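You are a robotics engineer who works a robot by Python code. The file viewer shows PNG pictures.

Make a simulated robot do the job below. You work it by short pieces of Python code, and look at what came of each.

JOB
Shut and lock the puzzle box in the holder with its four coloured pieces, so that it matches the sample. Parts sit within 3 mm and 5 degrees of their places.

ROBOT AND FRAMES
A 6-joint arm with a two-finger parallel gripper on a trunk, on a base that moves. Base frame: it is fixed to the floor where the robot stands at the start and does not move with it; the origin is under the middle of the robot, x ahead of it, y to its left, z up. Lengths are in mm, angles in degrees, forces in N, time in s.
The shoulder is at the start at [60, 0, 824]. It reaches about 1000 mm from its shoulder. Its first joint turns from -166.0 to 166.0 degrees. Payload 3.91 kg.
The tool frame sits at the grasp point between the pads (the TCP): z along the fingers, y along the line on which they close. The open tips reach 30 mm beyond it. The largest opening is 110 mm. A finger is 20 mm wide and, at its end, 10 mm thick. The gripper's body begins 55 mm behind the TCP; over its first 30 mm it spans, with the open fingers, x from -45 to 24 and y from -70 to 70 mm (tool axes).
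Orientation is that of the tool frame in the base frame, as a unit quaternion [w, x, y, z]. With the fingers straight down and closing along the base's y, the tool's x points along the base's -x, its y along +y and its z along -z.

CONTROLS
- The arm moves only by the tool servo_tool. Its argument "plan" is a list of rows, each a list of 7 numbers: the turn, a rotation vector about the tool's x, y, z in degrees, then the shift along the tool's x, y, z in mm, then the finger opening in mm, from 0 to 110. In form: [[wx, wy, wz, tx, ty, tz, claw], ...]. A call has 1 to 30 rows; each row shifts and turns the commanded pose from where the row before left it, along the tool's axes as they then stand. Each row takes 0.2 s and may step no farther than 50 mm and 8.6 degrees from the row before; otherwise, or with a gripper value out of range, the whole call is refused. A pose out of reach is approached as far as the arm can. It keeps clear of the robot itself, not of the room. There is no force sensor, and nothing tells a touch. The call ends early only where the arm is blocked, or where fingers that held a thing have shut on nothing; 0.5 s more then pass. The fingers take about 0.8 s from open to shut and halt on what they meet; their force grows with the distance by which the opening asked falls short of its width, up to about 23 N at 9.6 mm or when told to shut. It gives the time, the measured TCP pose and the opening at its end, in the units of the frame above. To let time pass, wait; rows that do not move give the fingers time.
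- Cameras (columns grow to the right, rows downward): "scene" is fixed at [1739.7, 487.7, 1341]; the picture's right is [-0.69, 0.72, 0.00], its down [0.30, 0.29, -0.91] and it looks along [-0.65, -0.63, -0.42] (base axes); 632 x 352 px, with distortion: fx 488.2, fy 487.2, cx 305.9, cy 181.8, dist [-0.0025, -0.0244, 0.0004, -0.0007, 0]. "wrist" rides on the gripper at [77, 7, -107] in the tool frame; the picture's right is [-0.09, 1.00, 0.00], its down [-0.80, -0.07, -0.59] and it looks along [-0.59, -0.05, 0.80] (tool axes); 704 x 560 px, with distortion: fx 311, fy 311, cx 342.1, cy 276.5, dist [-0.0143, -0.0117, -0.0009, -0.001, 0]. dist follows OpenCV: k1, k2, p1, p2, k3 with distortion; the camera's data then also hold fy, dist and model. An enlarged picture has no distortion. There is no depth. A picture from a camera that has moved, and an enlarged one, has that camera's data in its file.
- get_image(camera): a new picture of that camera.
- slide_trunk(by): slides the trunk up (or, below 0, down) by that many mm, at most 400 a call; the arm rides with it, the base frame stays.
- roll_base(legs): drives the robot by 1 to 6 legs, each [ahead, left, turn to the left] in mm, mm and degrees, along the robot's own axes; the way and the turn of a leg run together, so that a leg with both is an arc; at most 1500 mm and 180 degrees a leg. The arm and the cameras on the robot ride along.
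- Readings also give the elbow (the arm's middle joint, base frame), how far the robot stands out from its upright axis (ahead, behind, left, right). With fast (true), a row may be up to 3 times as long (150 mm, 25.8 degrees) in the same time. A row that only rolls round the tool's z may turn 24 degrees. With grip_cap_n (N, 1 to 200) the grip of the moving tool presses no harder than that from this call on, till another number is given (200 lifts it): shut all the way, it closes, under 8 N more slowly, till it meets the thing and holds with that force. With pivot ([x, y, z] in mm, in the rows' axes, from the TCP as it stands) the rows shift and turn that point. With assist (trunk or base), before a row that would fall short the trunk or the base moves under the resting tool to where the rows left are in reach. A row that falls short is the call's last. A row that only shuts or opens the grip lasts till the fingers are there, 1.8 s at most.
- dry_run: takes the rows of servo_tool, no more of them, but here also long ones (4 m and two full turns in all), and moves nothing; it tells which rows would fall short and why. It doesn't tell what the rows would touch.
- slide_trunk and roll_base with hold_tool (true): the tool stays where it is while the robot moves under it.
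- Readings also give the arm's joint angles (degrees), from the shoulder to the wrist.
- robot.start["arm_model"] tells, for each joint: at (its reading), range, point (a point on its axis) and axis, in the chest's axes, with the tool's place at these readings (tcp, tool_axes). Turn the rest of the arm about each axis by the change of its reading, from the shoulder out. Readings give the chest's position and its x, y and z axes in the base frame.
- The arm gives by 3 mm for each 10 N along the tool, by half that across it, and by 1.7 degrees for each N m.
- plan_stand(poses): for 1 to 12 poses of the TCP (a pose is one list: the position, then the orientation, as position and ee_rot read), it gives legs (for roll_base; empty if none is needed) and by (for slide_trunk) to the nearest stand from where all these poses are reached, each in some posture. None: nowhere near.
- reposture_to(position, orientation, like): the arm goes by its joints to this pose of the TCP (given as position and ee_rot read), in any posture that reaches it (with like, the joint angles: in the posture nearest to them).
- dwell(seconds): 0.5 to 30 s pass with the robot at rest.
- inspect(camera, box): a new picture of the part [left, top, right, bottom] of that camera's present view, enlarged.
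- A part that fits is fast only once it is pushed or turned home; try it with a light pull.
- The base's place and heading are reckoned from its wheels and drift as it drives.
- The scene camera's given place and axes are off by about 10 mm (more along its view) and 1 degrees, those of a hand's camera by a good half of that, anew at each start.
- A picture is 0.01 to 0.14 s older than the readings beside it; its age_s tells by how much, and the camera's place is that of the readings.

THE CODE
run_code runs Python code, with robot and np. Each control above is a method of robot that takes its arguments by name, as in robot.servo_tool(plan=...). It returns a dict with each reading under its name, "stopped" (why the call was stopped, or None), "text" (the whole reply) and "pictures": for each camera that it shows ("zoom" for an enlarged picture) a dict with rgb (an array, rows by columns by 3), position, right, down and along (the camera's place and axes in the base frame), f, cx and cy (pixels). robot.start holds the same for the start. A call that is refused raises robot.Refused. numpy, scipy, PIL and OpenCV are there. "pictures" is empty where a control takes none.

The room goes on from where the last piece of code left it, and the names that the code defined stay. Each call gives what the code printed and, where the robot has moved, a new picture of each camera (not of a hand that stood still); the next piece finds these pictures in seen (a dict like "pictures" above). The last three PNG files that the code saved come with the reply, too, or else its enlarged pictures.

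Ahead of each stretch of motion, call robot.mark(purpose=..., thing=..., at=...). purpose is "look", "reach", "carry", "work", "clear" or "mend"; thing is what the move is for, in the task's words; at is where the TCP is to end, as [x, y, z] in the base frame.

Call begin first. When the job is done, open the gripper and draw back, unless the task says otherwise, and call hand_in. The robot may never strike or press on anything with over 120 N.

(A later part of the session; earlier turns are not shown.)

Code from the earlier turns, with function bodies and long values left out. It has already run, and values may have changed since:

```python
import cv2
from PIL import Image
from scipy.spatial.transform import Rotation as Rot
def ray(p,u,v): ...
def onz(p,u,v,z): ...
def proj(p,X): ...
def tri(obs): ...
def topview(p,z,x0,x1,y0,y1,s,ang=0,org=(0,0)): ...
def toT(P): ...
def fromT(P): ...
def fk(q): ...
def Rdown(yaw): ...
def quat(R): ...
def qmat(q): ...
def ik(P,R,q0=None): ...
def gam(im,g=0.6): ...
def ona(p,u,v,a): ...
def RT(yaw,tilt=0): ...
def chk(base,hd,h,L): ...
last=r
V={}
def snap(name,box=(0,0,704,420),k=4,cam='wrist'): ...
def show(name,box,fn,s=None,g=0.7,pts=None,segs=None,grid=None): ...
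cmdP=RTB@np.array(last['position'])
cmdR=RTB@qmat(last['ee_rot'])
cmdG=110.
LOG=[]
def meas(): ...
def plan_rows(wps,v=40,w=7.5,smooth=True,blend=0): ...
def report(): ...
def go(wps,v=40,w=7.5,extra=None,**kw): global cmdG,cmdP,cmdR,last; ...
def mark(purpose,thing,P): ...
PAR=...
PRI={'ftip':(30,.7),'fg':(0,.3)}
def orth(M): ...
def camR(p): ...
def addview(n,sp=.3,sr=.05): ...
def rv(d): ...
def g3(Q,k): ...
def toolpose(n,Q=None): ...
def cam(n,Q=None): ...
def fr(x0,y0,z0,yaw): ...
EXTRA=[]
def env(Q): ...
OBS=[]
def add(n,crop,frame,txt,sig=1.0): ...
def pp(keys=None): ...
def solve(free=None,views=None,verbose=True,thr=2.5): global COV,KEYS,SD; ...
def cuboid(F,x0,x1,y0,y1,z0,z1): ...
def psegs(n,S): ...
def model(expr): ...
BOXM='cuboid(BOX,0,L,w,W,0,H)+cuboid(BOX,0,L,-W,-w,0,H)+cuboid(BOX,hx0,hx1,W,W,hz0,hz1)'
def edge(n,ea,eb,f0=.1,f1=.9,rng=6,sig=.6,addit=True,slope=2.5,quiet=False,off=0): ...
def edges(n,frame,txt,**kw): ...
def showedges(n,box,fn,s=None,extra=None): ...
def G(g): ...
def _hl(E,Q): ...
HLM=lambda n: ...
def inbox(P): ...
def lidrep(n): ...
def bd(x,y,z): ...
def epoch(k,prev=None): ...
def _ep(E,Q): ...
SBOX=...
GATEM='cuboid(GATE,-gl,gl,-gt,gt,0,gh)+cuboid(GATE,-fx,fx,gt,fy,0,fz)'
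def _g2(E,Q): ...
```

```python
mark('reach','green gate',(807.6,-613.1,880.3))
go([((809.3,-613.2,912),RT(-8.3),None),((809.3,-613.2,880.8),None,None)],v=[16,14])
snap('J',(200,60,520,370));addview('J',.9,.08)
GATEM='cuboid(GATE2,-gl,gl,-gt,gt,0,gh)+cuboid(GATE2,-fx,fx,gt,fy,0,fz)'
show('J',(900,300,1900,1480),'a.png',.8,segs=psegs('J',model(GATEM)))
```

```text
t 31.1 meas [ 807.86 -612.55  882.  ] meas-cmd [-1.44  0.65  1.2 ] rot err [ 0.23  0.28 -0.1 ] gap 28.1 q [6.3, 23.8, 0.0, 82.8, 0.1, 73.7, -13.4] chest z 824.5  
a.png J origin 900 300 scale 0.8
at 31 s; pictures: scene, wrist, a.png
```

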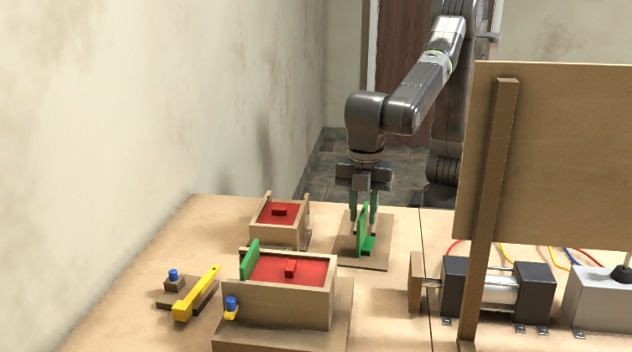

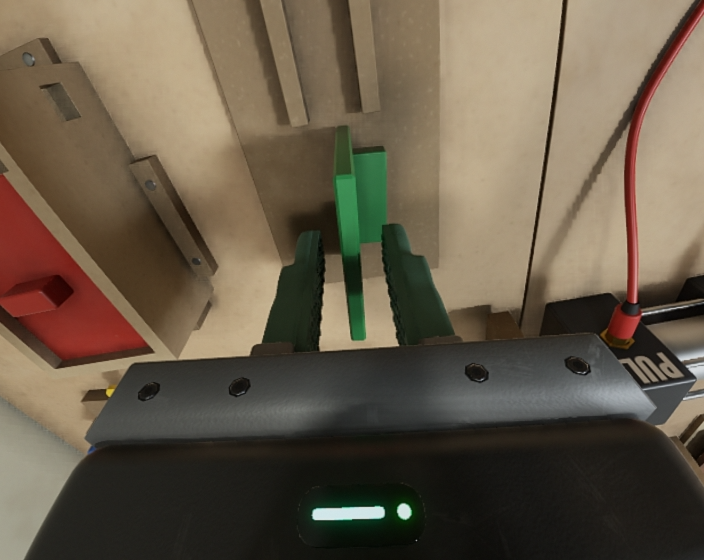

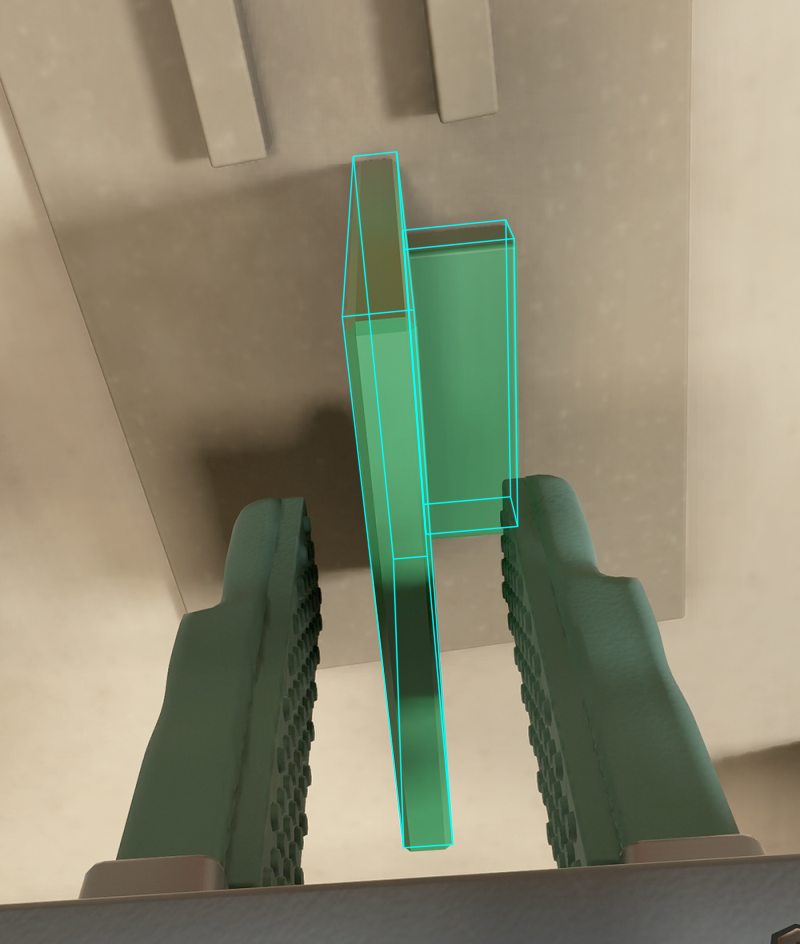

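```python
def grip(g,**kw):
    global last,cmdG
    last=robot.servo_tool(plan=[G(g)],**kw);cmdG=g;report()
grip(0)
assert 5<last['finger_gap']<10
snap('K',(0,0,520,370));addview('K',.9,.08)
tg=np.array(model('BOXI((s0+s1)/2,0,0)'));yw=PAR['byaw']+PAR['eIw']+90;print(tg,yw)
mark('carry','green gate',(tg[0],tg[1],884))
go([(cmdP+[0,0,30],None,None),((795,-645,972),RT(20),None),((738,-770,978),RT(yw-6),None),((tg[0]+1.3,tg[1],962),RT(yw),None)],v=[20,30,30,15],w=8.2)
snap('L',(0,0,704,370));addview('L',.9,.1)
snap('SL',(225,140,330,260),k=6,cam='scene')
PK,RK=toolpose('K');o=RK.T@(np.array(model('GATE2(0,0,gh)'))-PK);print(o)
PAR.update(v0=o[0],v1=0,v2=o[2],vr0=0,vr1=0,vr2=0)
for i in range(3): PRI[f'vr{i}']=(0,1. if i==1 else .3)
PRI['v1']=(0,.2)
def _hg(E,Q):
    Rh=rv(g3(Q,'vr'))@np.diag([-1.,1,-1]);o=g3(Q,'v')
    E['HG']=lambda n,x,y,z:E['TOOL'](n,*(o+Rh@(x,y,z-Q['gh'])))
EXTRA.append(_hg)
HGM=lambda n:f"cuboid(lambda x,y,z:HG('{n}',x,y,z),-gl,gl,-gt,gt,0,gh)+cuboid(lambda x,y,z:HG('{n}',x,y,z),-fx,fx,gt,fy,0,fz)"
BM=lambda k:(BOXM+'+cuboid(BOX,s0,s1,-sw,sw,H,H)').replace('BOX','BOX'+k)
show('L',(500,100,2000,1480),'a.png',.8,segs=psegs('L',model(HGM('L')+'+'+BM('I'))))
show('SL',(1480,880,1960,1300),'b.png',3,segs=psegs('SL',model(HGM('L'))))
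r=robot.inspect(camera='scene',box=[195,70,355,159]);Image.fromarray(gam(r['pictures']['zoom']['rgb'])).resize((1264,702),Image.BICUBIC).save('c.png')
```

```text
t 32.1 meas [ 807.75 -612.35  881.8 ] meas-cmd [-1.55  0.85  1.  ] rot err [ 0.49 -0.32  0.01] gap 7.4 q [6.4, 23.7, 0.0, 83.0, 0.4, 73.2, -13.6] chest z 824.5  
[ 728.54 -790.94  779.6 ] 89.32069808230229
t 35.8 meas [ 727.76 -789.87  961.7 ] meas-cmd [-2.07  1.07 -0.3 ] rot err [ 0.15 -0.05 -0.27] gap 7.4 q [29.1, 27.6, 0.0, 64.0, 0.1, 88.4, -133.4] chest z 824.5  
[ 0.09 -0.85  6.61]
a.png L origin 500 100 scale 0.8
b.png SL origin 1480 880 scale 3
at 36 s; pictures: scene, wrist, a.png, b.png, c.png
```

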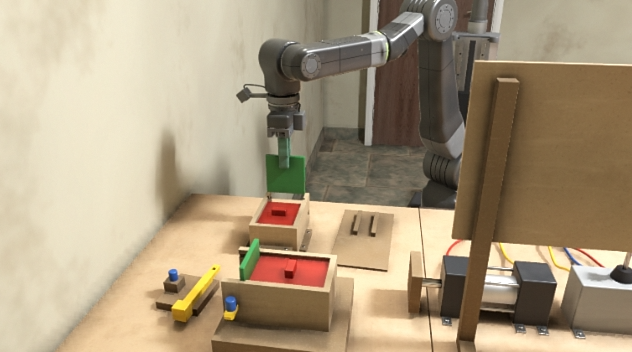

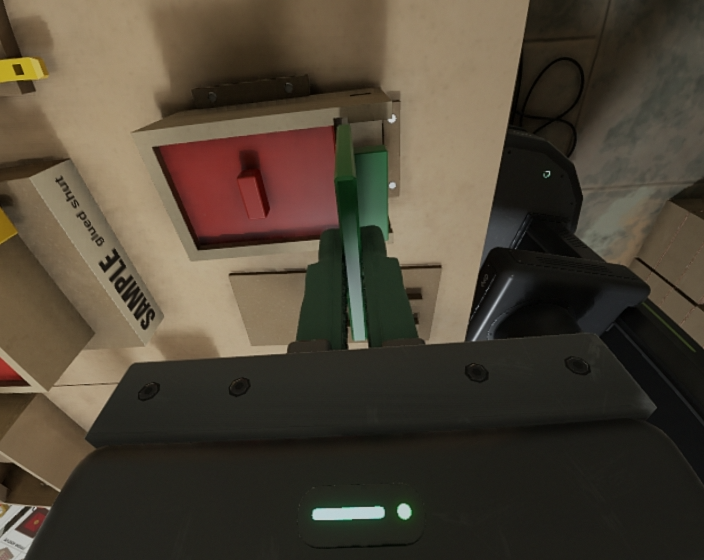

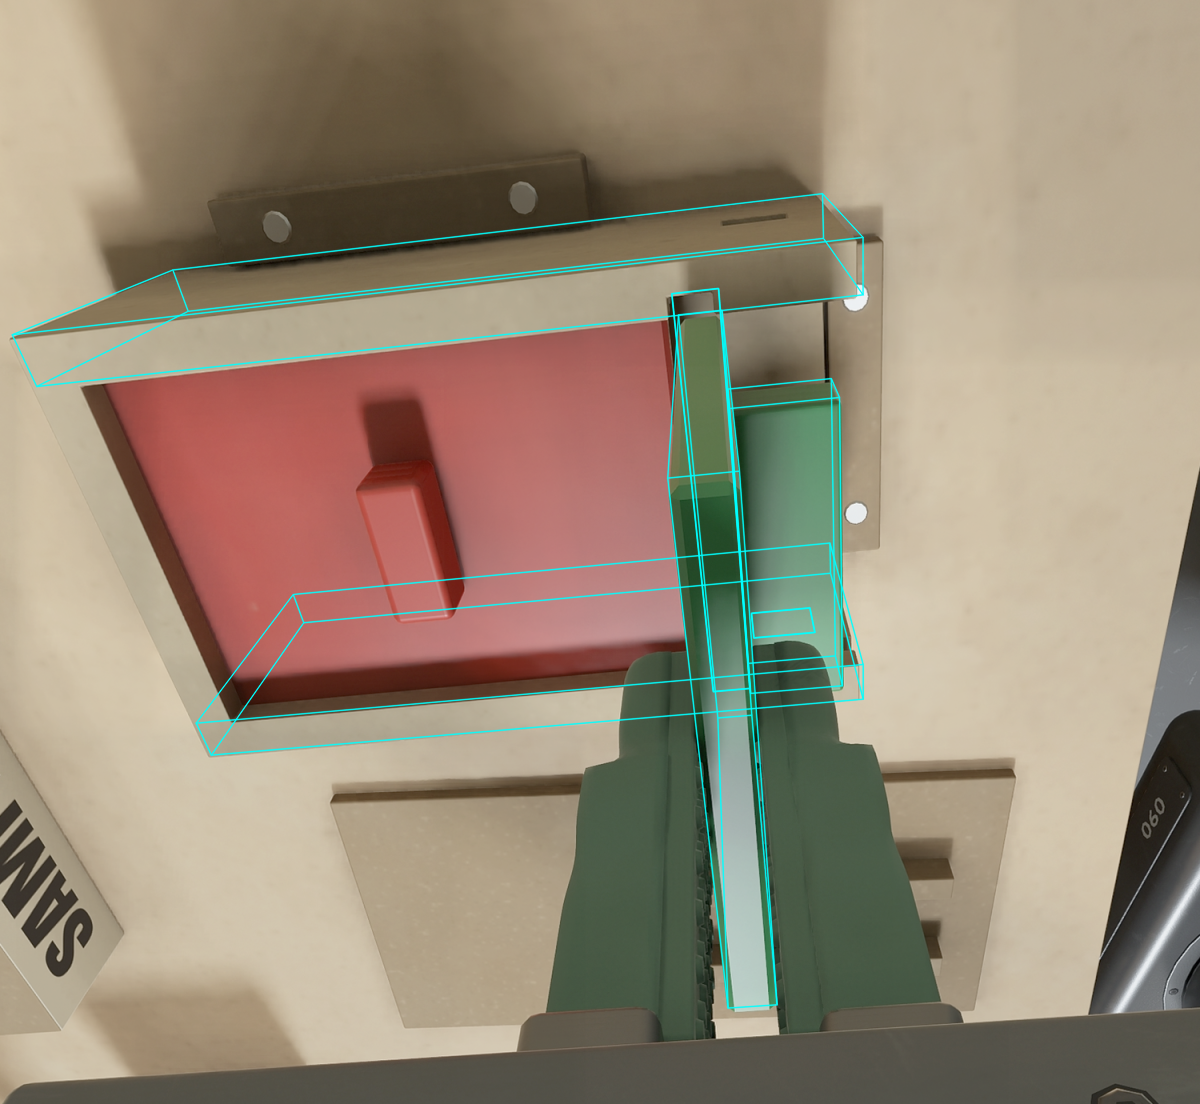

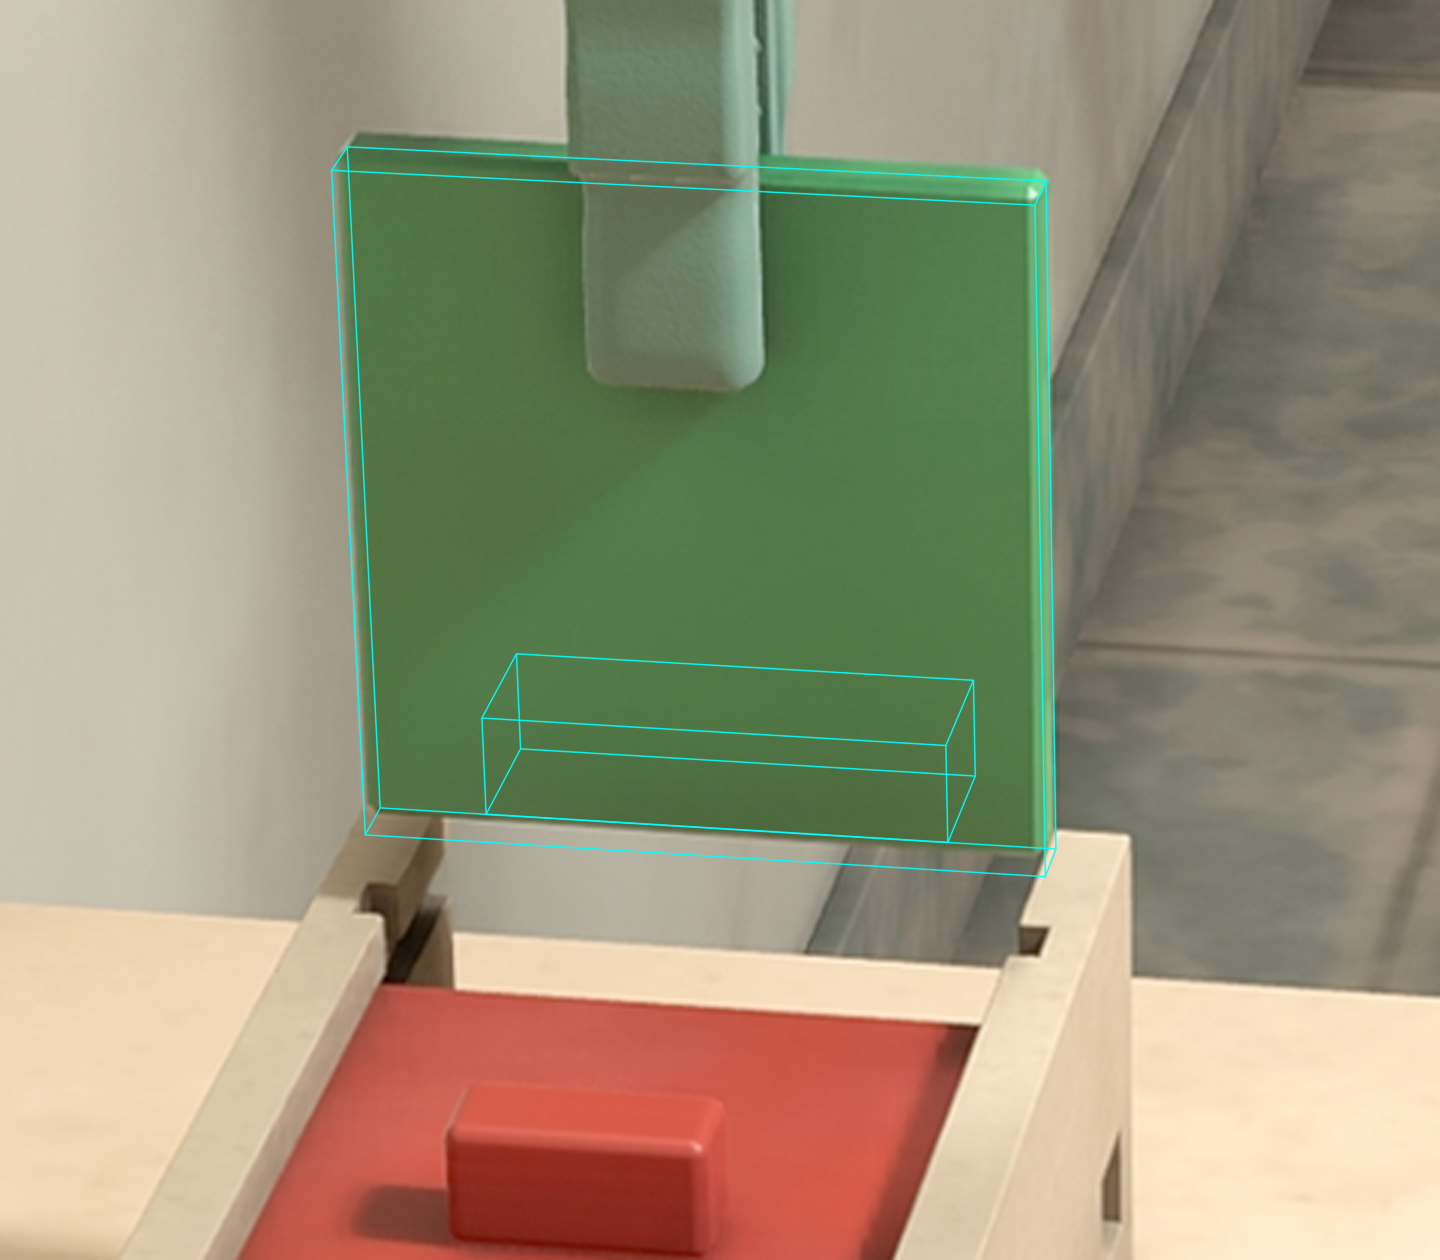

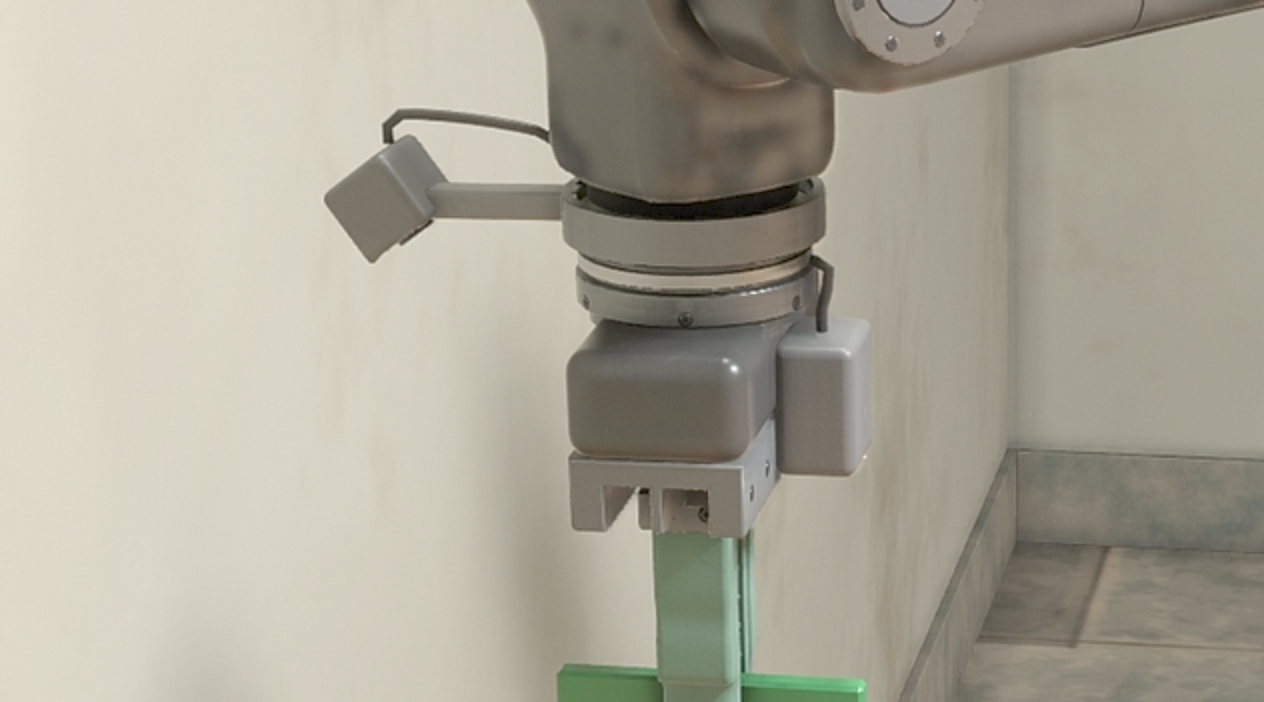

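```python
show('L',(1280,320,1640,760),'a.png',3,g=.55)
show('L',(1340,1280,1560,1420),'b.png',4)
show('L',(480,400,860,1120),'c.png',1.8)
```

```text
a.png L origin 1280 320 scale 3
b.png L origin 1340 1280 scale 4
c.png L origin 480 400 scale 1.8
at 36 s; pictures: a.png, b.png, c.png
```

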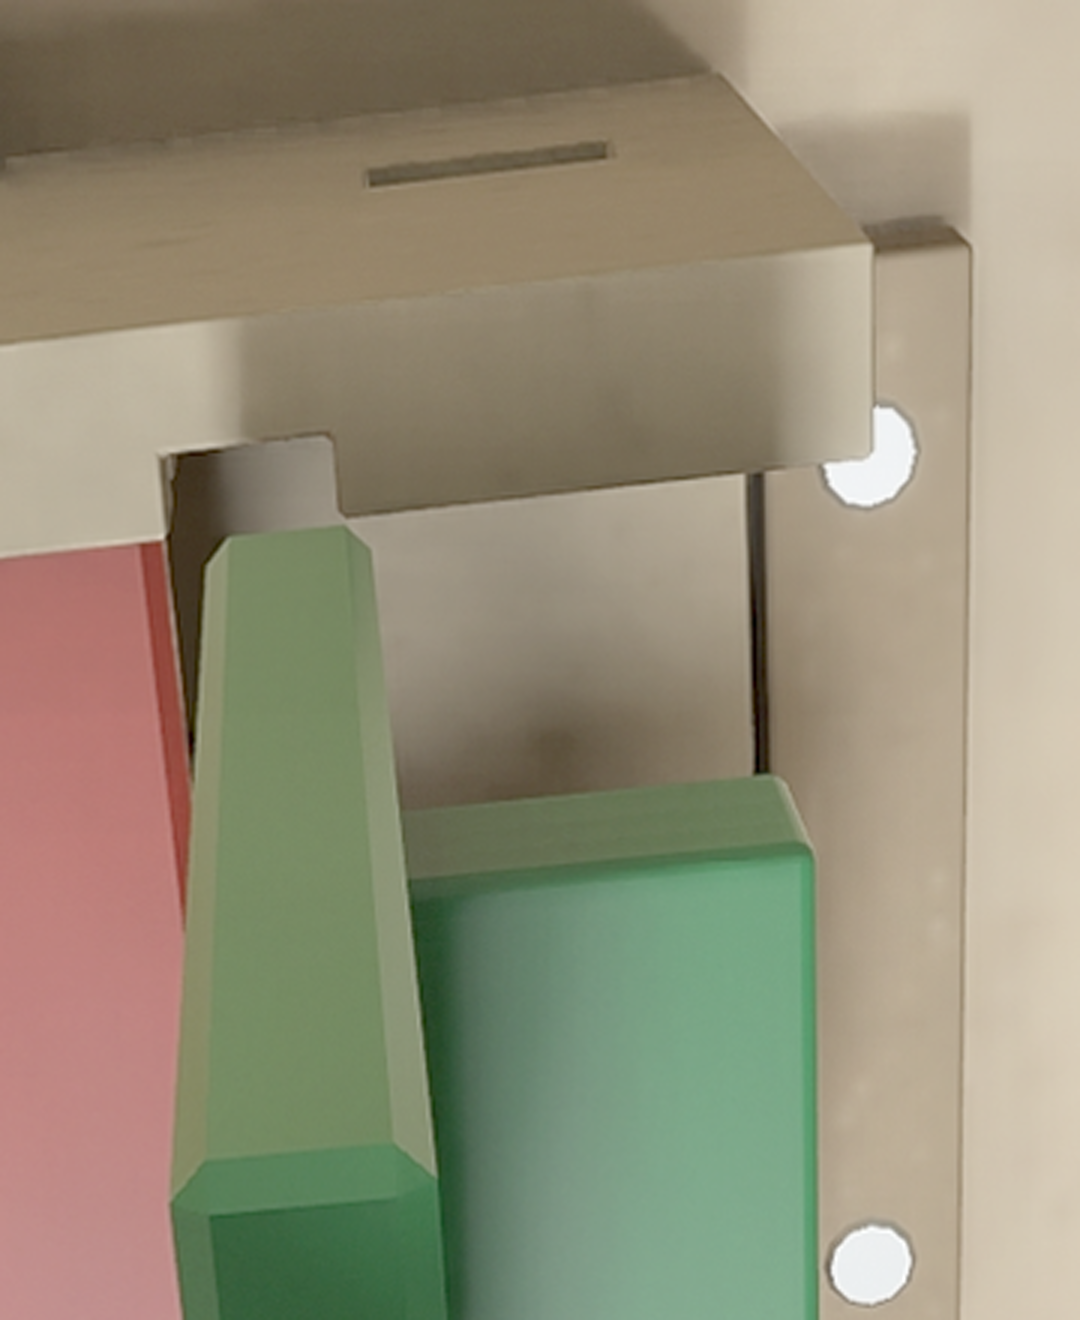

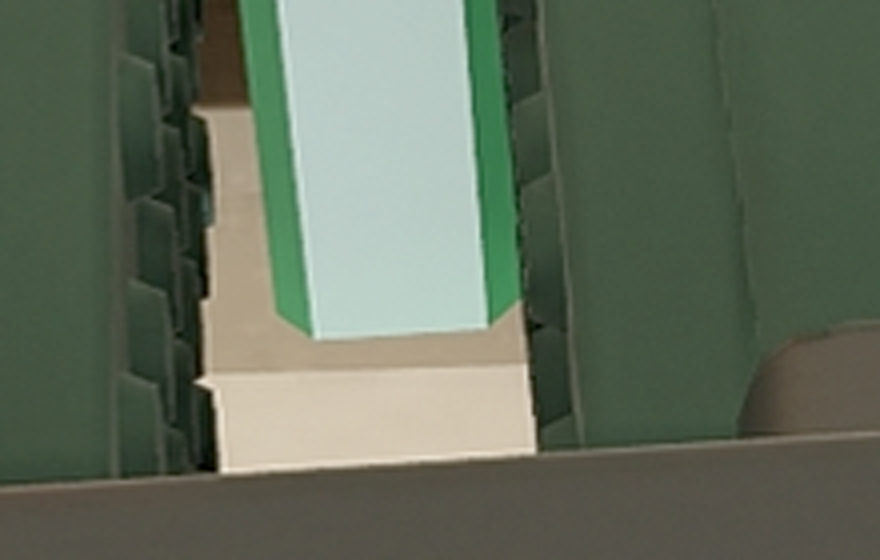

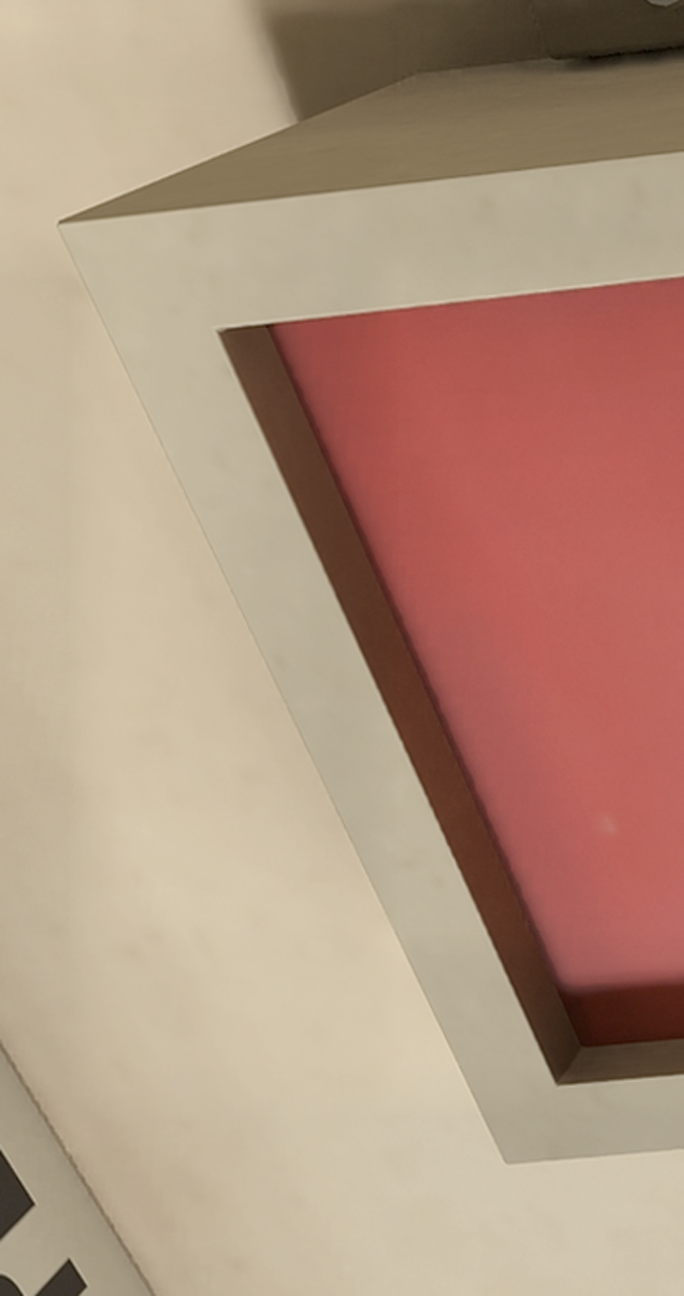

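```python
add('L',(1280,320,3),'BOXI','0,-W,H:874,242;0,-w,H:873,457;0,-W,0:717,72;s1,-sw,H:157,454;s0,-sw,H:334,433;s1,-w,H:162,540;s0,-w,H:341,518;kx0,-W,kz0:607,141;kx0,-W,kz1:610,158;kx1,-W,kz0:365,170;kx1,-W,kz1:366,189',.7)
add('L',(1280,320,3),'PT','f2x,f2y,scz2:871,1265')
add('L',(480,400,1.8),'BOXI','L,-W,H:57,222;Li,-w,H:216,329;Li,w,H:557,1086;L,W,H:507,1163;L,-W,0:417,73',.8)
add('L',(1280,320,3),"HG('L',",'-gl,-gt+gc,gc:229,537;-gl,gt-gc,gc:346,524;-gl+gc,-gt,gc:206,565;-gl+gc,gt,gc:371,549;-gl,-gt+gc,gh-gc:206,1161;-gl,gt-gc,gh-gc:393,1141;-gl+gc,-gt,gh-gc:169,1203;-gl+gc,gt,gh-gc:437,1178;-gl+gc,-gt+gc,gh:209,1216;-gl+gc,gt-gc,gh:397,1198',.7)
add('L',(1340,1280,4),"HG('L',",'gl-gc,-gt+gc,gh:314,339;gl-gc,gt-gc,gh:489,328;gl-gc,-gt,gh-gc:276,314;gl-gc,gt,gh-gc:522,299',.7)
solve(free=[f'L_{a}{i}' for a in 'pr' for i in range(3)]+'v0 v1 v2 vr0 vr1 vr2'.split(),views=['L'])
edges('SL',"HG('L',",'-gl,gt-gc,gh|gl,gt-gc,gh|.05,.28;-gl,gt-gc,gh|gl,gt-gc,gh|.68,.95;-gl,-gt+gc,0|gl,-gt+gc,0|.2,.65;-gl,-gt+gc,0|-gl,-gt+gc,gh;gl,gt-gc,0|gl,gt-gc,gh',rng=6)
edges('SL','BOXI','0,w,H|0,W,H;s1,w,H|Li,w,H;s1,-w,H|Li,-w,H;Li,-w,H|Li,w,H;L,-W,H|L,W,H',rng=3.5)
solve(thr=3);pp('zt v0 v1 v2 vr0 vr1 vr2 gl gt sw s0 s1 eIx eIy eIw L_p0 L_p1 L_p2 hp0 hp1 hp2 hr0 hr1 hr2 fl')
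def inb(P,k):
    return (np.array(P)-[PAR['bx']+PAR[f'e{k}x'],PAR['by']+PAR[f'e{k}y'],PAR['zt']])@rv([0,0,PAR['byaw']+PAR[f'e{k}w']])
def gaterep(n,k):
    E=env(PAR)
    for z in (0,PAR['gh']):
        for sx in (-1,1): print(sx,inb(E['HG'](n,sx*PAR['gl'],0,z),k)-[(PAR['s0']+PAR['s1'])/2,sx*PAR['gl'],0])
gaterep('L','I')
```

```text
L rms 0.79; cost 30.0
   L BOXI(kx0,-W,kz1) [3.62 0.75]
SL HG('L',-gl,gt-gc,gh)-HG('L',gl,gt-gc,gh) len 53 strength 47.9 off 0.75,0.75
SL HG('L',-gl,gt-gc,gh)-HG('L',gl,gt-gc,gh) len 64 strength 27.9 off 1.00,1.00
SL HG('L',-gl,-gt+gc,0)-HG('L',gl,-gt+gc,0) len 102 strength 56.9 off 0.75,0.75
SL HG('L',-gl,-gt+gc,0)-HG('L',-gl,-gt+gc,gh) len 177 strength 32.8 off 0.25,0.75
SL HG('L',gl,gt-gc,0)-HG('L',gl,gt-gc,gh) len 178 strength 27.5 off -6.00,-6.00
SL BOXI(0,w,H)-BOXI(0,W,H) len 20 strength 93.7 off -0.50,-0.50
SL BOXI(s1,w,H)-BOXI(Li,w,H) len 133 strength 85.2 off 0.25,0.25
SL BOXI(s1,-w,H)-BOXI(Li,-w,H) len 138 strength 32.4 off -0.25,-0.25
SL BOXI(Li,-w,H)-BOXI(Li,w,H) len 185 strength 64.5 off -0.25,-0.25
SL BOXI(L,-W,H)-BOXI(L,W,H) len 231 strength 57.3 off 0.00,0.00
A rms 0.96; B rms 0.74; C rms 0.72; D rms 0.91; E rms 0.57; G rms 0.93; H rms 0.77; I rms 0.81; L rms 0.71; S rms 0.81; SB rms 0.68; SC rms 0.51; SE rms 0.43; SF rms 0.33; SG rms 0.21; SI rms 0.44; SL rms 0.22; cost 181.9
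   A LID(n0+nx,n1+ny,0) [ 3.07 -1.08]
   B LID(-ll,lw-lc,-lt+lc) [-3.79 -0.59]
   B TRAY(tl,-tw,tt) [-1.73  3.07]
   D TRAY(-tl,-tw,tt) [-4.14  0.68]
   I PT(f2x,f2y,scz2) [1.33 3.44]
   L BOXI(kx0,-W,kz1) [3.36 0.66]
   S BOX(hx1,W,hz0) [-0.22  3.49]
zt=779.56±0.80, v0=-0.71±0.15, v1=-0.06±0.09, v2=5.10±0.72, vr0=-0.08±0.06, vr1=0.31±0.05, vr2=0.01±0.09, gl=43.57±0.09, gt=4.01±0.02, sw=44.05±0.08, s0=27.42±0.07, s1=36.41±0.08, eIx=0.47±0.12, eIy=-0.23±0.09, eIw=0.17±0.05, L_p0=-0.71±0.39, L_p1=-0.51±0.38, L_p2=0.32±0.33, hp0=2.57±0.20, hp1=-4.43±0.19, hp2=3.70±0.74, hr0=-0.06±0.04, hr1=-0.22±0.04, hr2=0.46±0.09, fl=7.55±0.16
-1 [-1.93  1.07 87.49]
1 [-1.39  1.07 87.41]
-1 [ -1.81   1.15 177.41]
1 [ -1.28   1.14 177.34]
at 36 s; pictures: none, as the robot has not moved
```

```python
def transfer(n0,n,names,sig=.7,half=14,rng=14,sub=None):
    """find the points of view n0 (by expression) again in view n by template matching"""
    E=env(PAR);c=cam(n);out=[]
    g0=cv2.cvtColor(V[n0]['rgb'],cv2.COLOR_RGB2GRAY).astype(np.float32);g1=cv2.cvtColor(V[n]['rgb'],cv2.COLOR_RGB2GRAY).astype(np.float32)
    for o in [o for o in OBS if o[0]==n0 and o[1].startswith(names)]:
        ex=o[1].replace(f"'{n0}'",f"'{n}'")
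        if sub: ex=ex.replace(*sub)
        u=proj(c,eval(ex,E))[0]
        T=cv2.getRectSubPix(g0,(2*half+1,2*half+1),(o[2],o[3]));I=cv2.getRectSubPix(g1,(2*(half+rng)+1,)*2,(float(u[0]),float(u[1])))
        M=cv2.matchTemplate(I,T,cv2.TM_CCOEFF_NORMED);M=cv2.resize(M,None,fx=5,fy=5,interpolation=cv2.INTER_CUBIC)
        j,i=np.unravel_index(np.argmax(M),M.shape);d=np.array([(i+.5)/5-.5-rng,(j+.5)/5-.5-rng])
        if M.max()>.88: OBS.append((n,ex,u[0]+d[0],u[1]+d[1],max(sig,o[4])));out.append(ex)
    print(n,len(out),'points found')
def vfree(n): return [f'{n}_{a}{i}' for a in 'pr' for i in range(3)]
go([(cmdP+bd(1.6,-1.0,-10.3),rv([0,0,.33])@cmdR,None)],v=5)
snap('M',(100,60,440,370));addview('M',.9,.1)
snap('SM',(225,175,330,234),k=6,cam='scene')
transfer('L','M',('BOXI','HG'))
solve(free=vfree('M'),views=['M']);gaterep('M','I')
show('M',(1280,320,1640,760),'a.png',2,g=.55)
show('SM',(1560,1080,1900,1260),'b.png',4,segs=psegs('SM',model(HGM('M'))))
```

```text
t 36.9 meas [ 728.15 -792.46  952.1 ] meas-cmd [-3.28 -0.5   0.4 ] rot err [ 0.15 -0.05 -0.34] gap 7.4 q [29.1, 28.3, 0.0, 64.8, 0.1, 87.0, -133.9] chest z 824.5  
M 19 points found
M rms 0.78; cost 19.4
-1 [ 0.25 -0.31 77.28]
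1 [ 0.11 -0.31 77.24]
-1 [  0.52  -0.28 167.2 ]
1 [  0.38  -0.28 167.16]
a.png M origin 1280 320 scale 2
b.png SM origin 1560 1080 scale 4
at 37 s; pictures: scene, wrist, a.png, b.png
```

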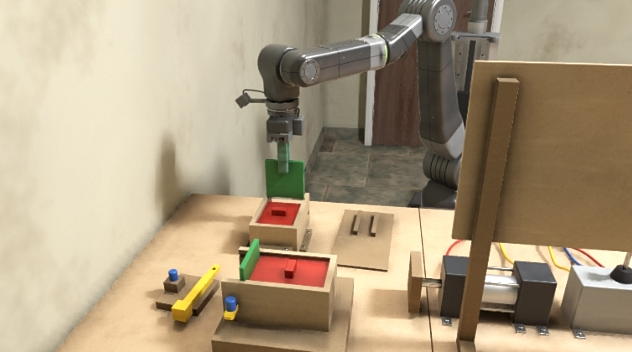

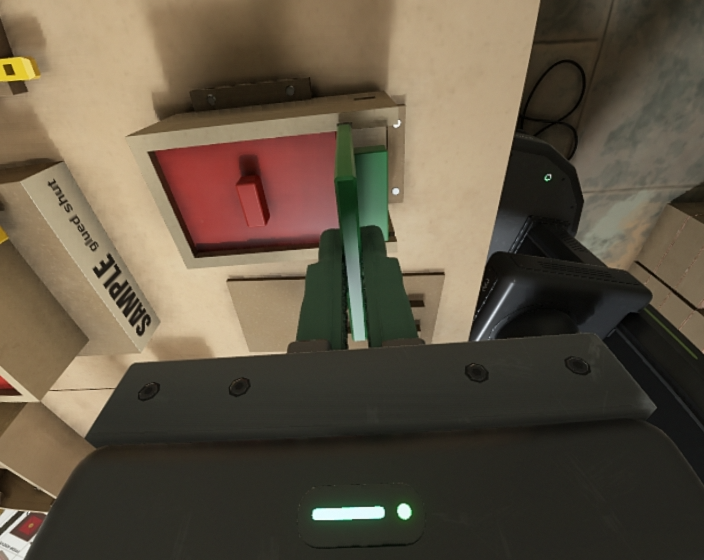

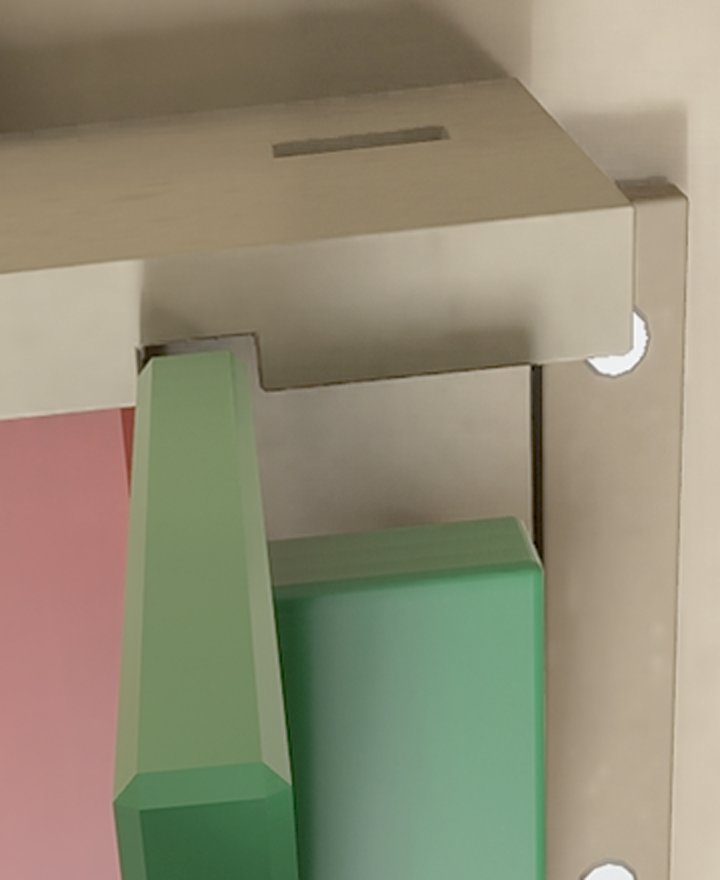

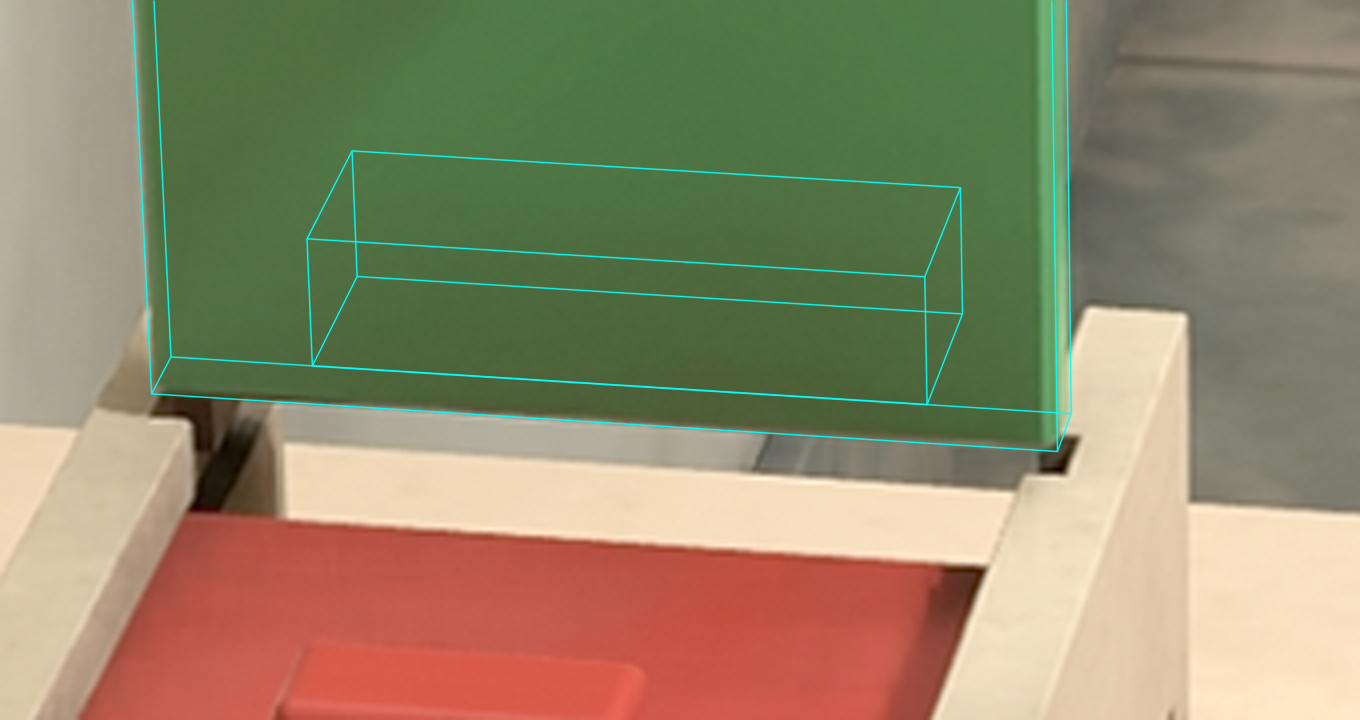

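```python
go([(cmdP+bd(-.2,.2,-18),None,None),(cmdP+bd(-.3,.25,-64),None,None),(cmdP+bd(-.3,.25,-70.3),None,None)],v=[4.5,11,3.5])
snap('N',(0,0,520,370));addview('N',.9,.1)
snap('SN',(225,175,330,260),k=6,cam='scene')
show('N',(500,100,2000,1480),'a.png',.8,segs=psegs('N',model(HGM('N')+'+'+BM('I'))))
show('SN',(1440,1060,1960,1420),'b.png',3,segs=psegs('SN',model('cuboid(BOXI,s0+.5,s1-.5,-gl,gl,fl,fl+gh)')))
```

```text
t 39.3 meas [ 728.63 -791.95  882.7 ] meas-cmd [-2.5  -0.24  1.3 ] rot err [ 0.15 -0.05 -0.34] gap 7.4 q [29.0, 30.8, 0.0, 72.4, 0.1, 76.9, -133.8] chest z 824.5  
a.png N origin 500 100 scale 0.8
b.png SN origin 1440 1060 scale 3
at 39 s; pictures: scene, wrist, a.png, b.png
```

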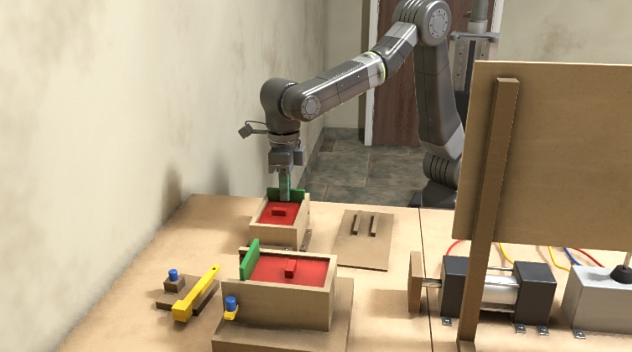

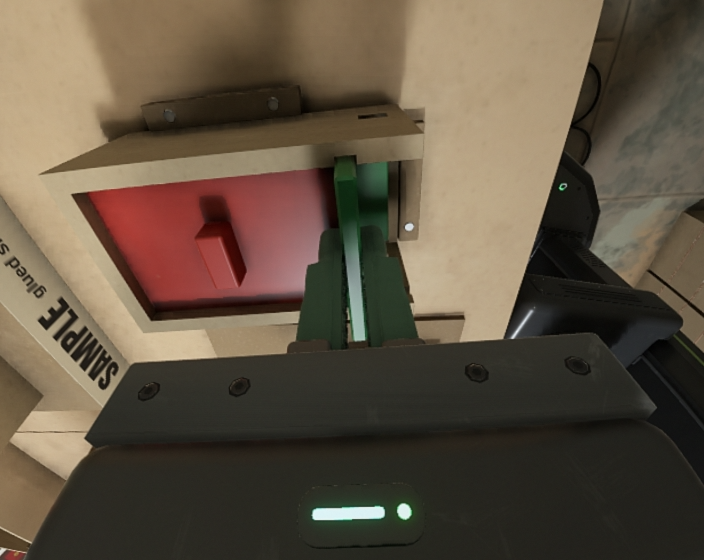

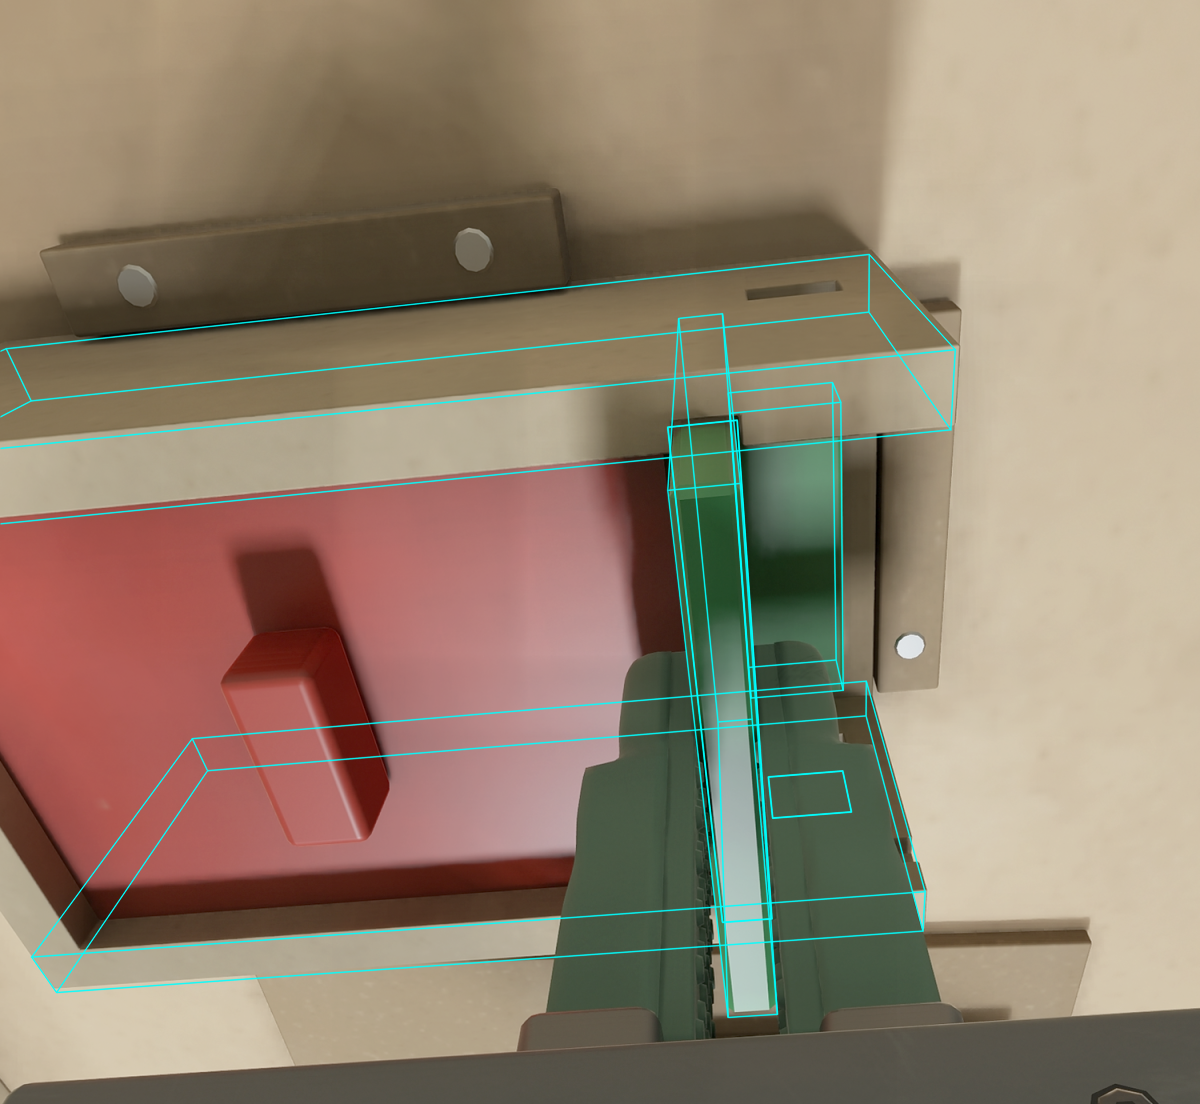

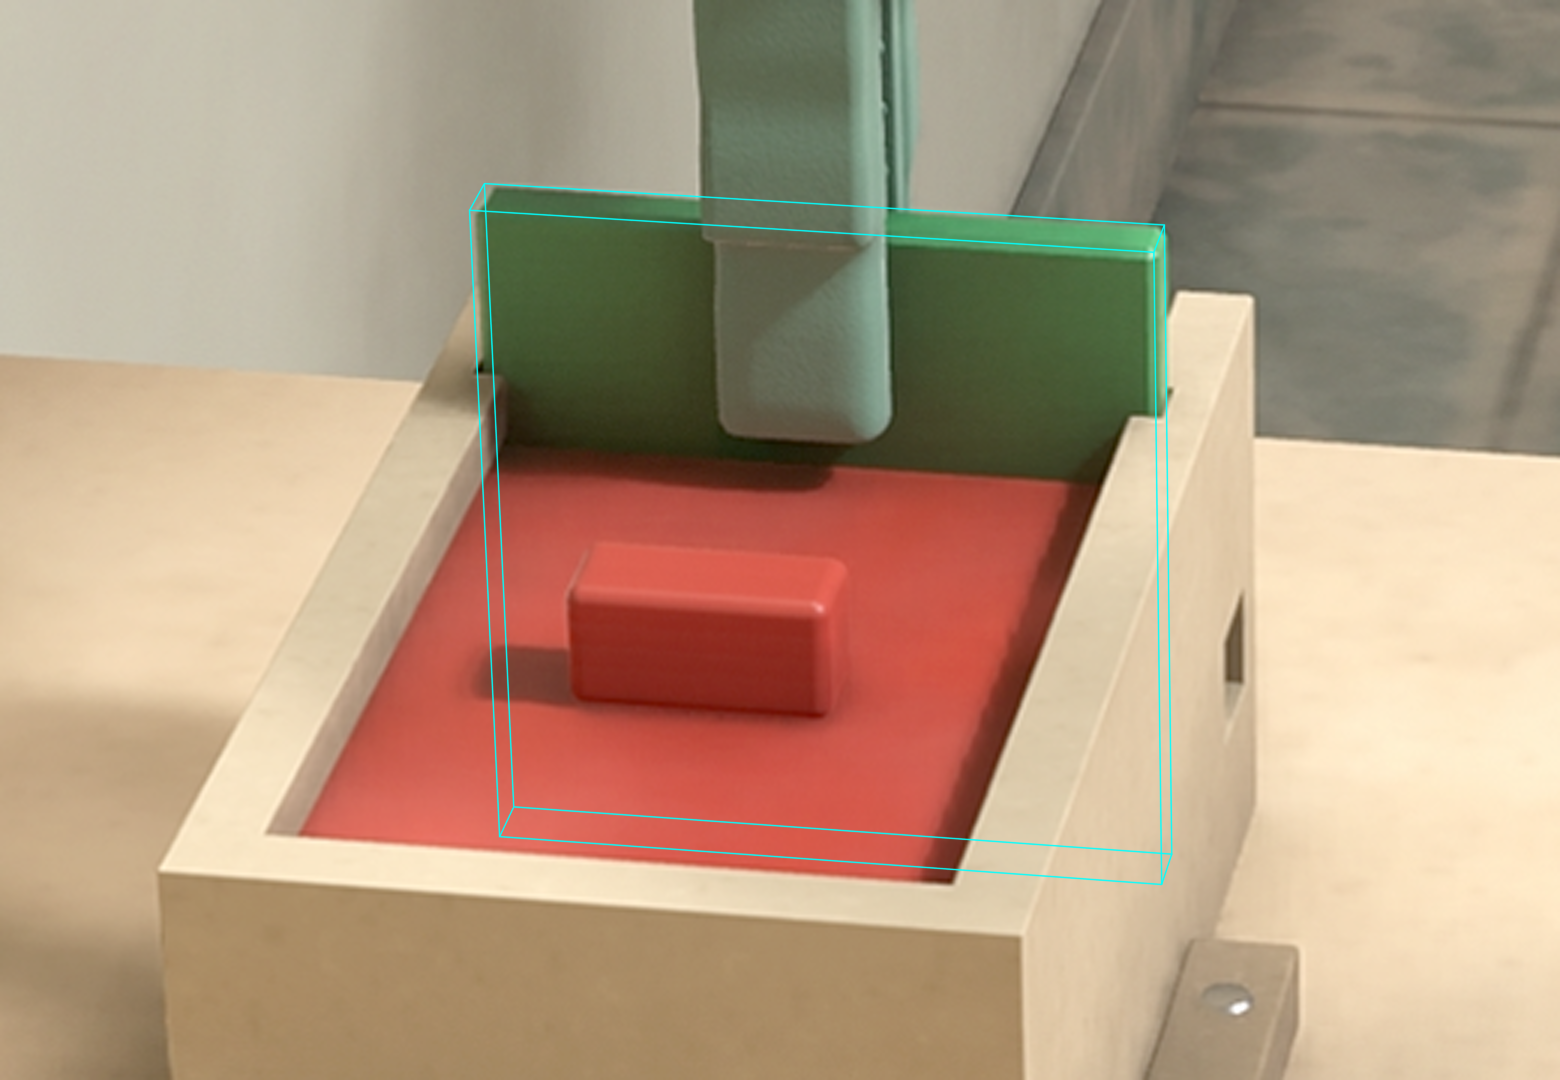

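```python
snap('S2',(140,225,365,352),k=6,cam='scene')
show('S2',(910,1560,1460,1960),'a.png',3)
show('A',(190,1150,560,1420),'b.png',4)
show('L',(0,100,300,1000),'c.png',1.4)
```

```text
a.png S2 origin 910 1560 scale 3
b.png A origin 190 1150 scale 4
c.png L origin 0 100 scale 1.4
at 39 s; pictures: a.png, b.png, c.png
```

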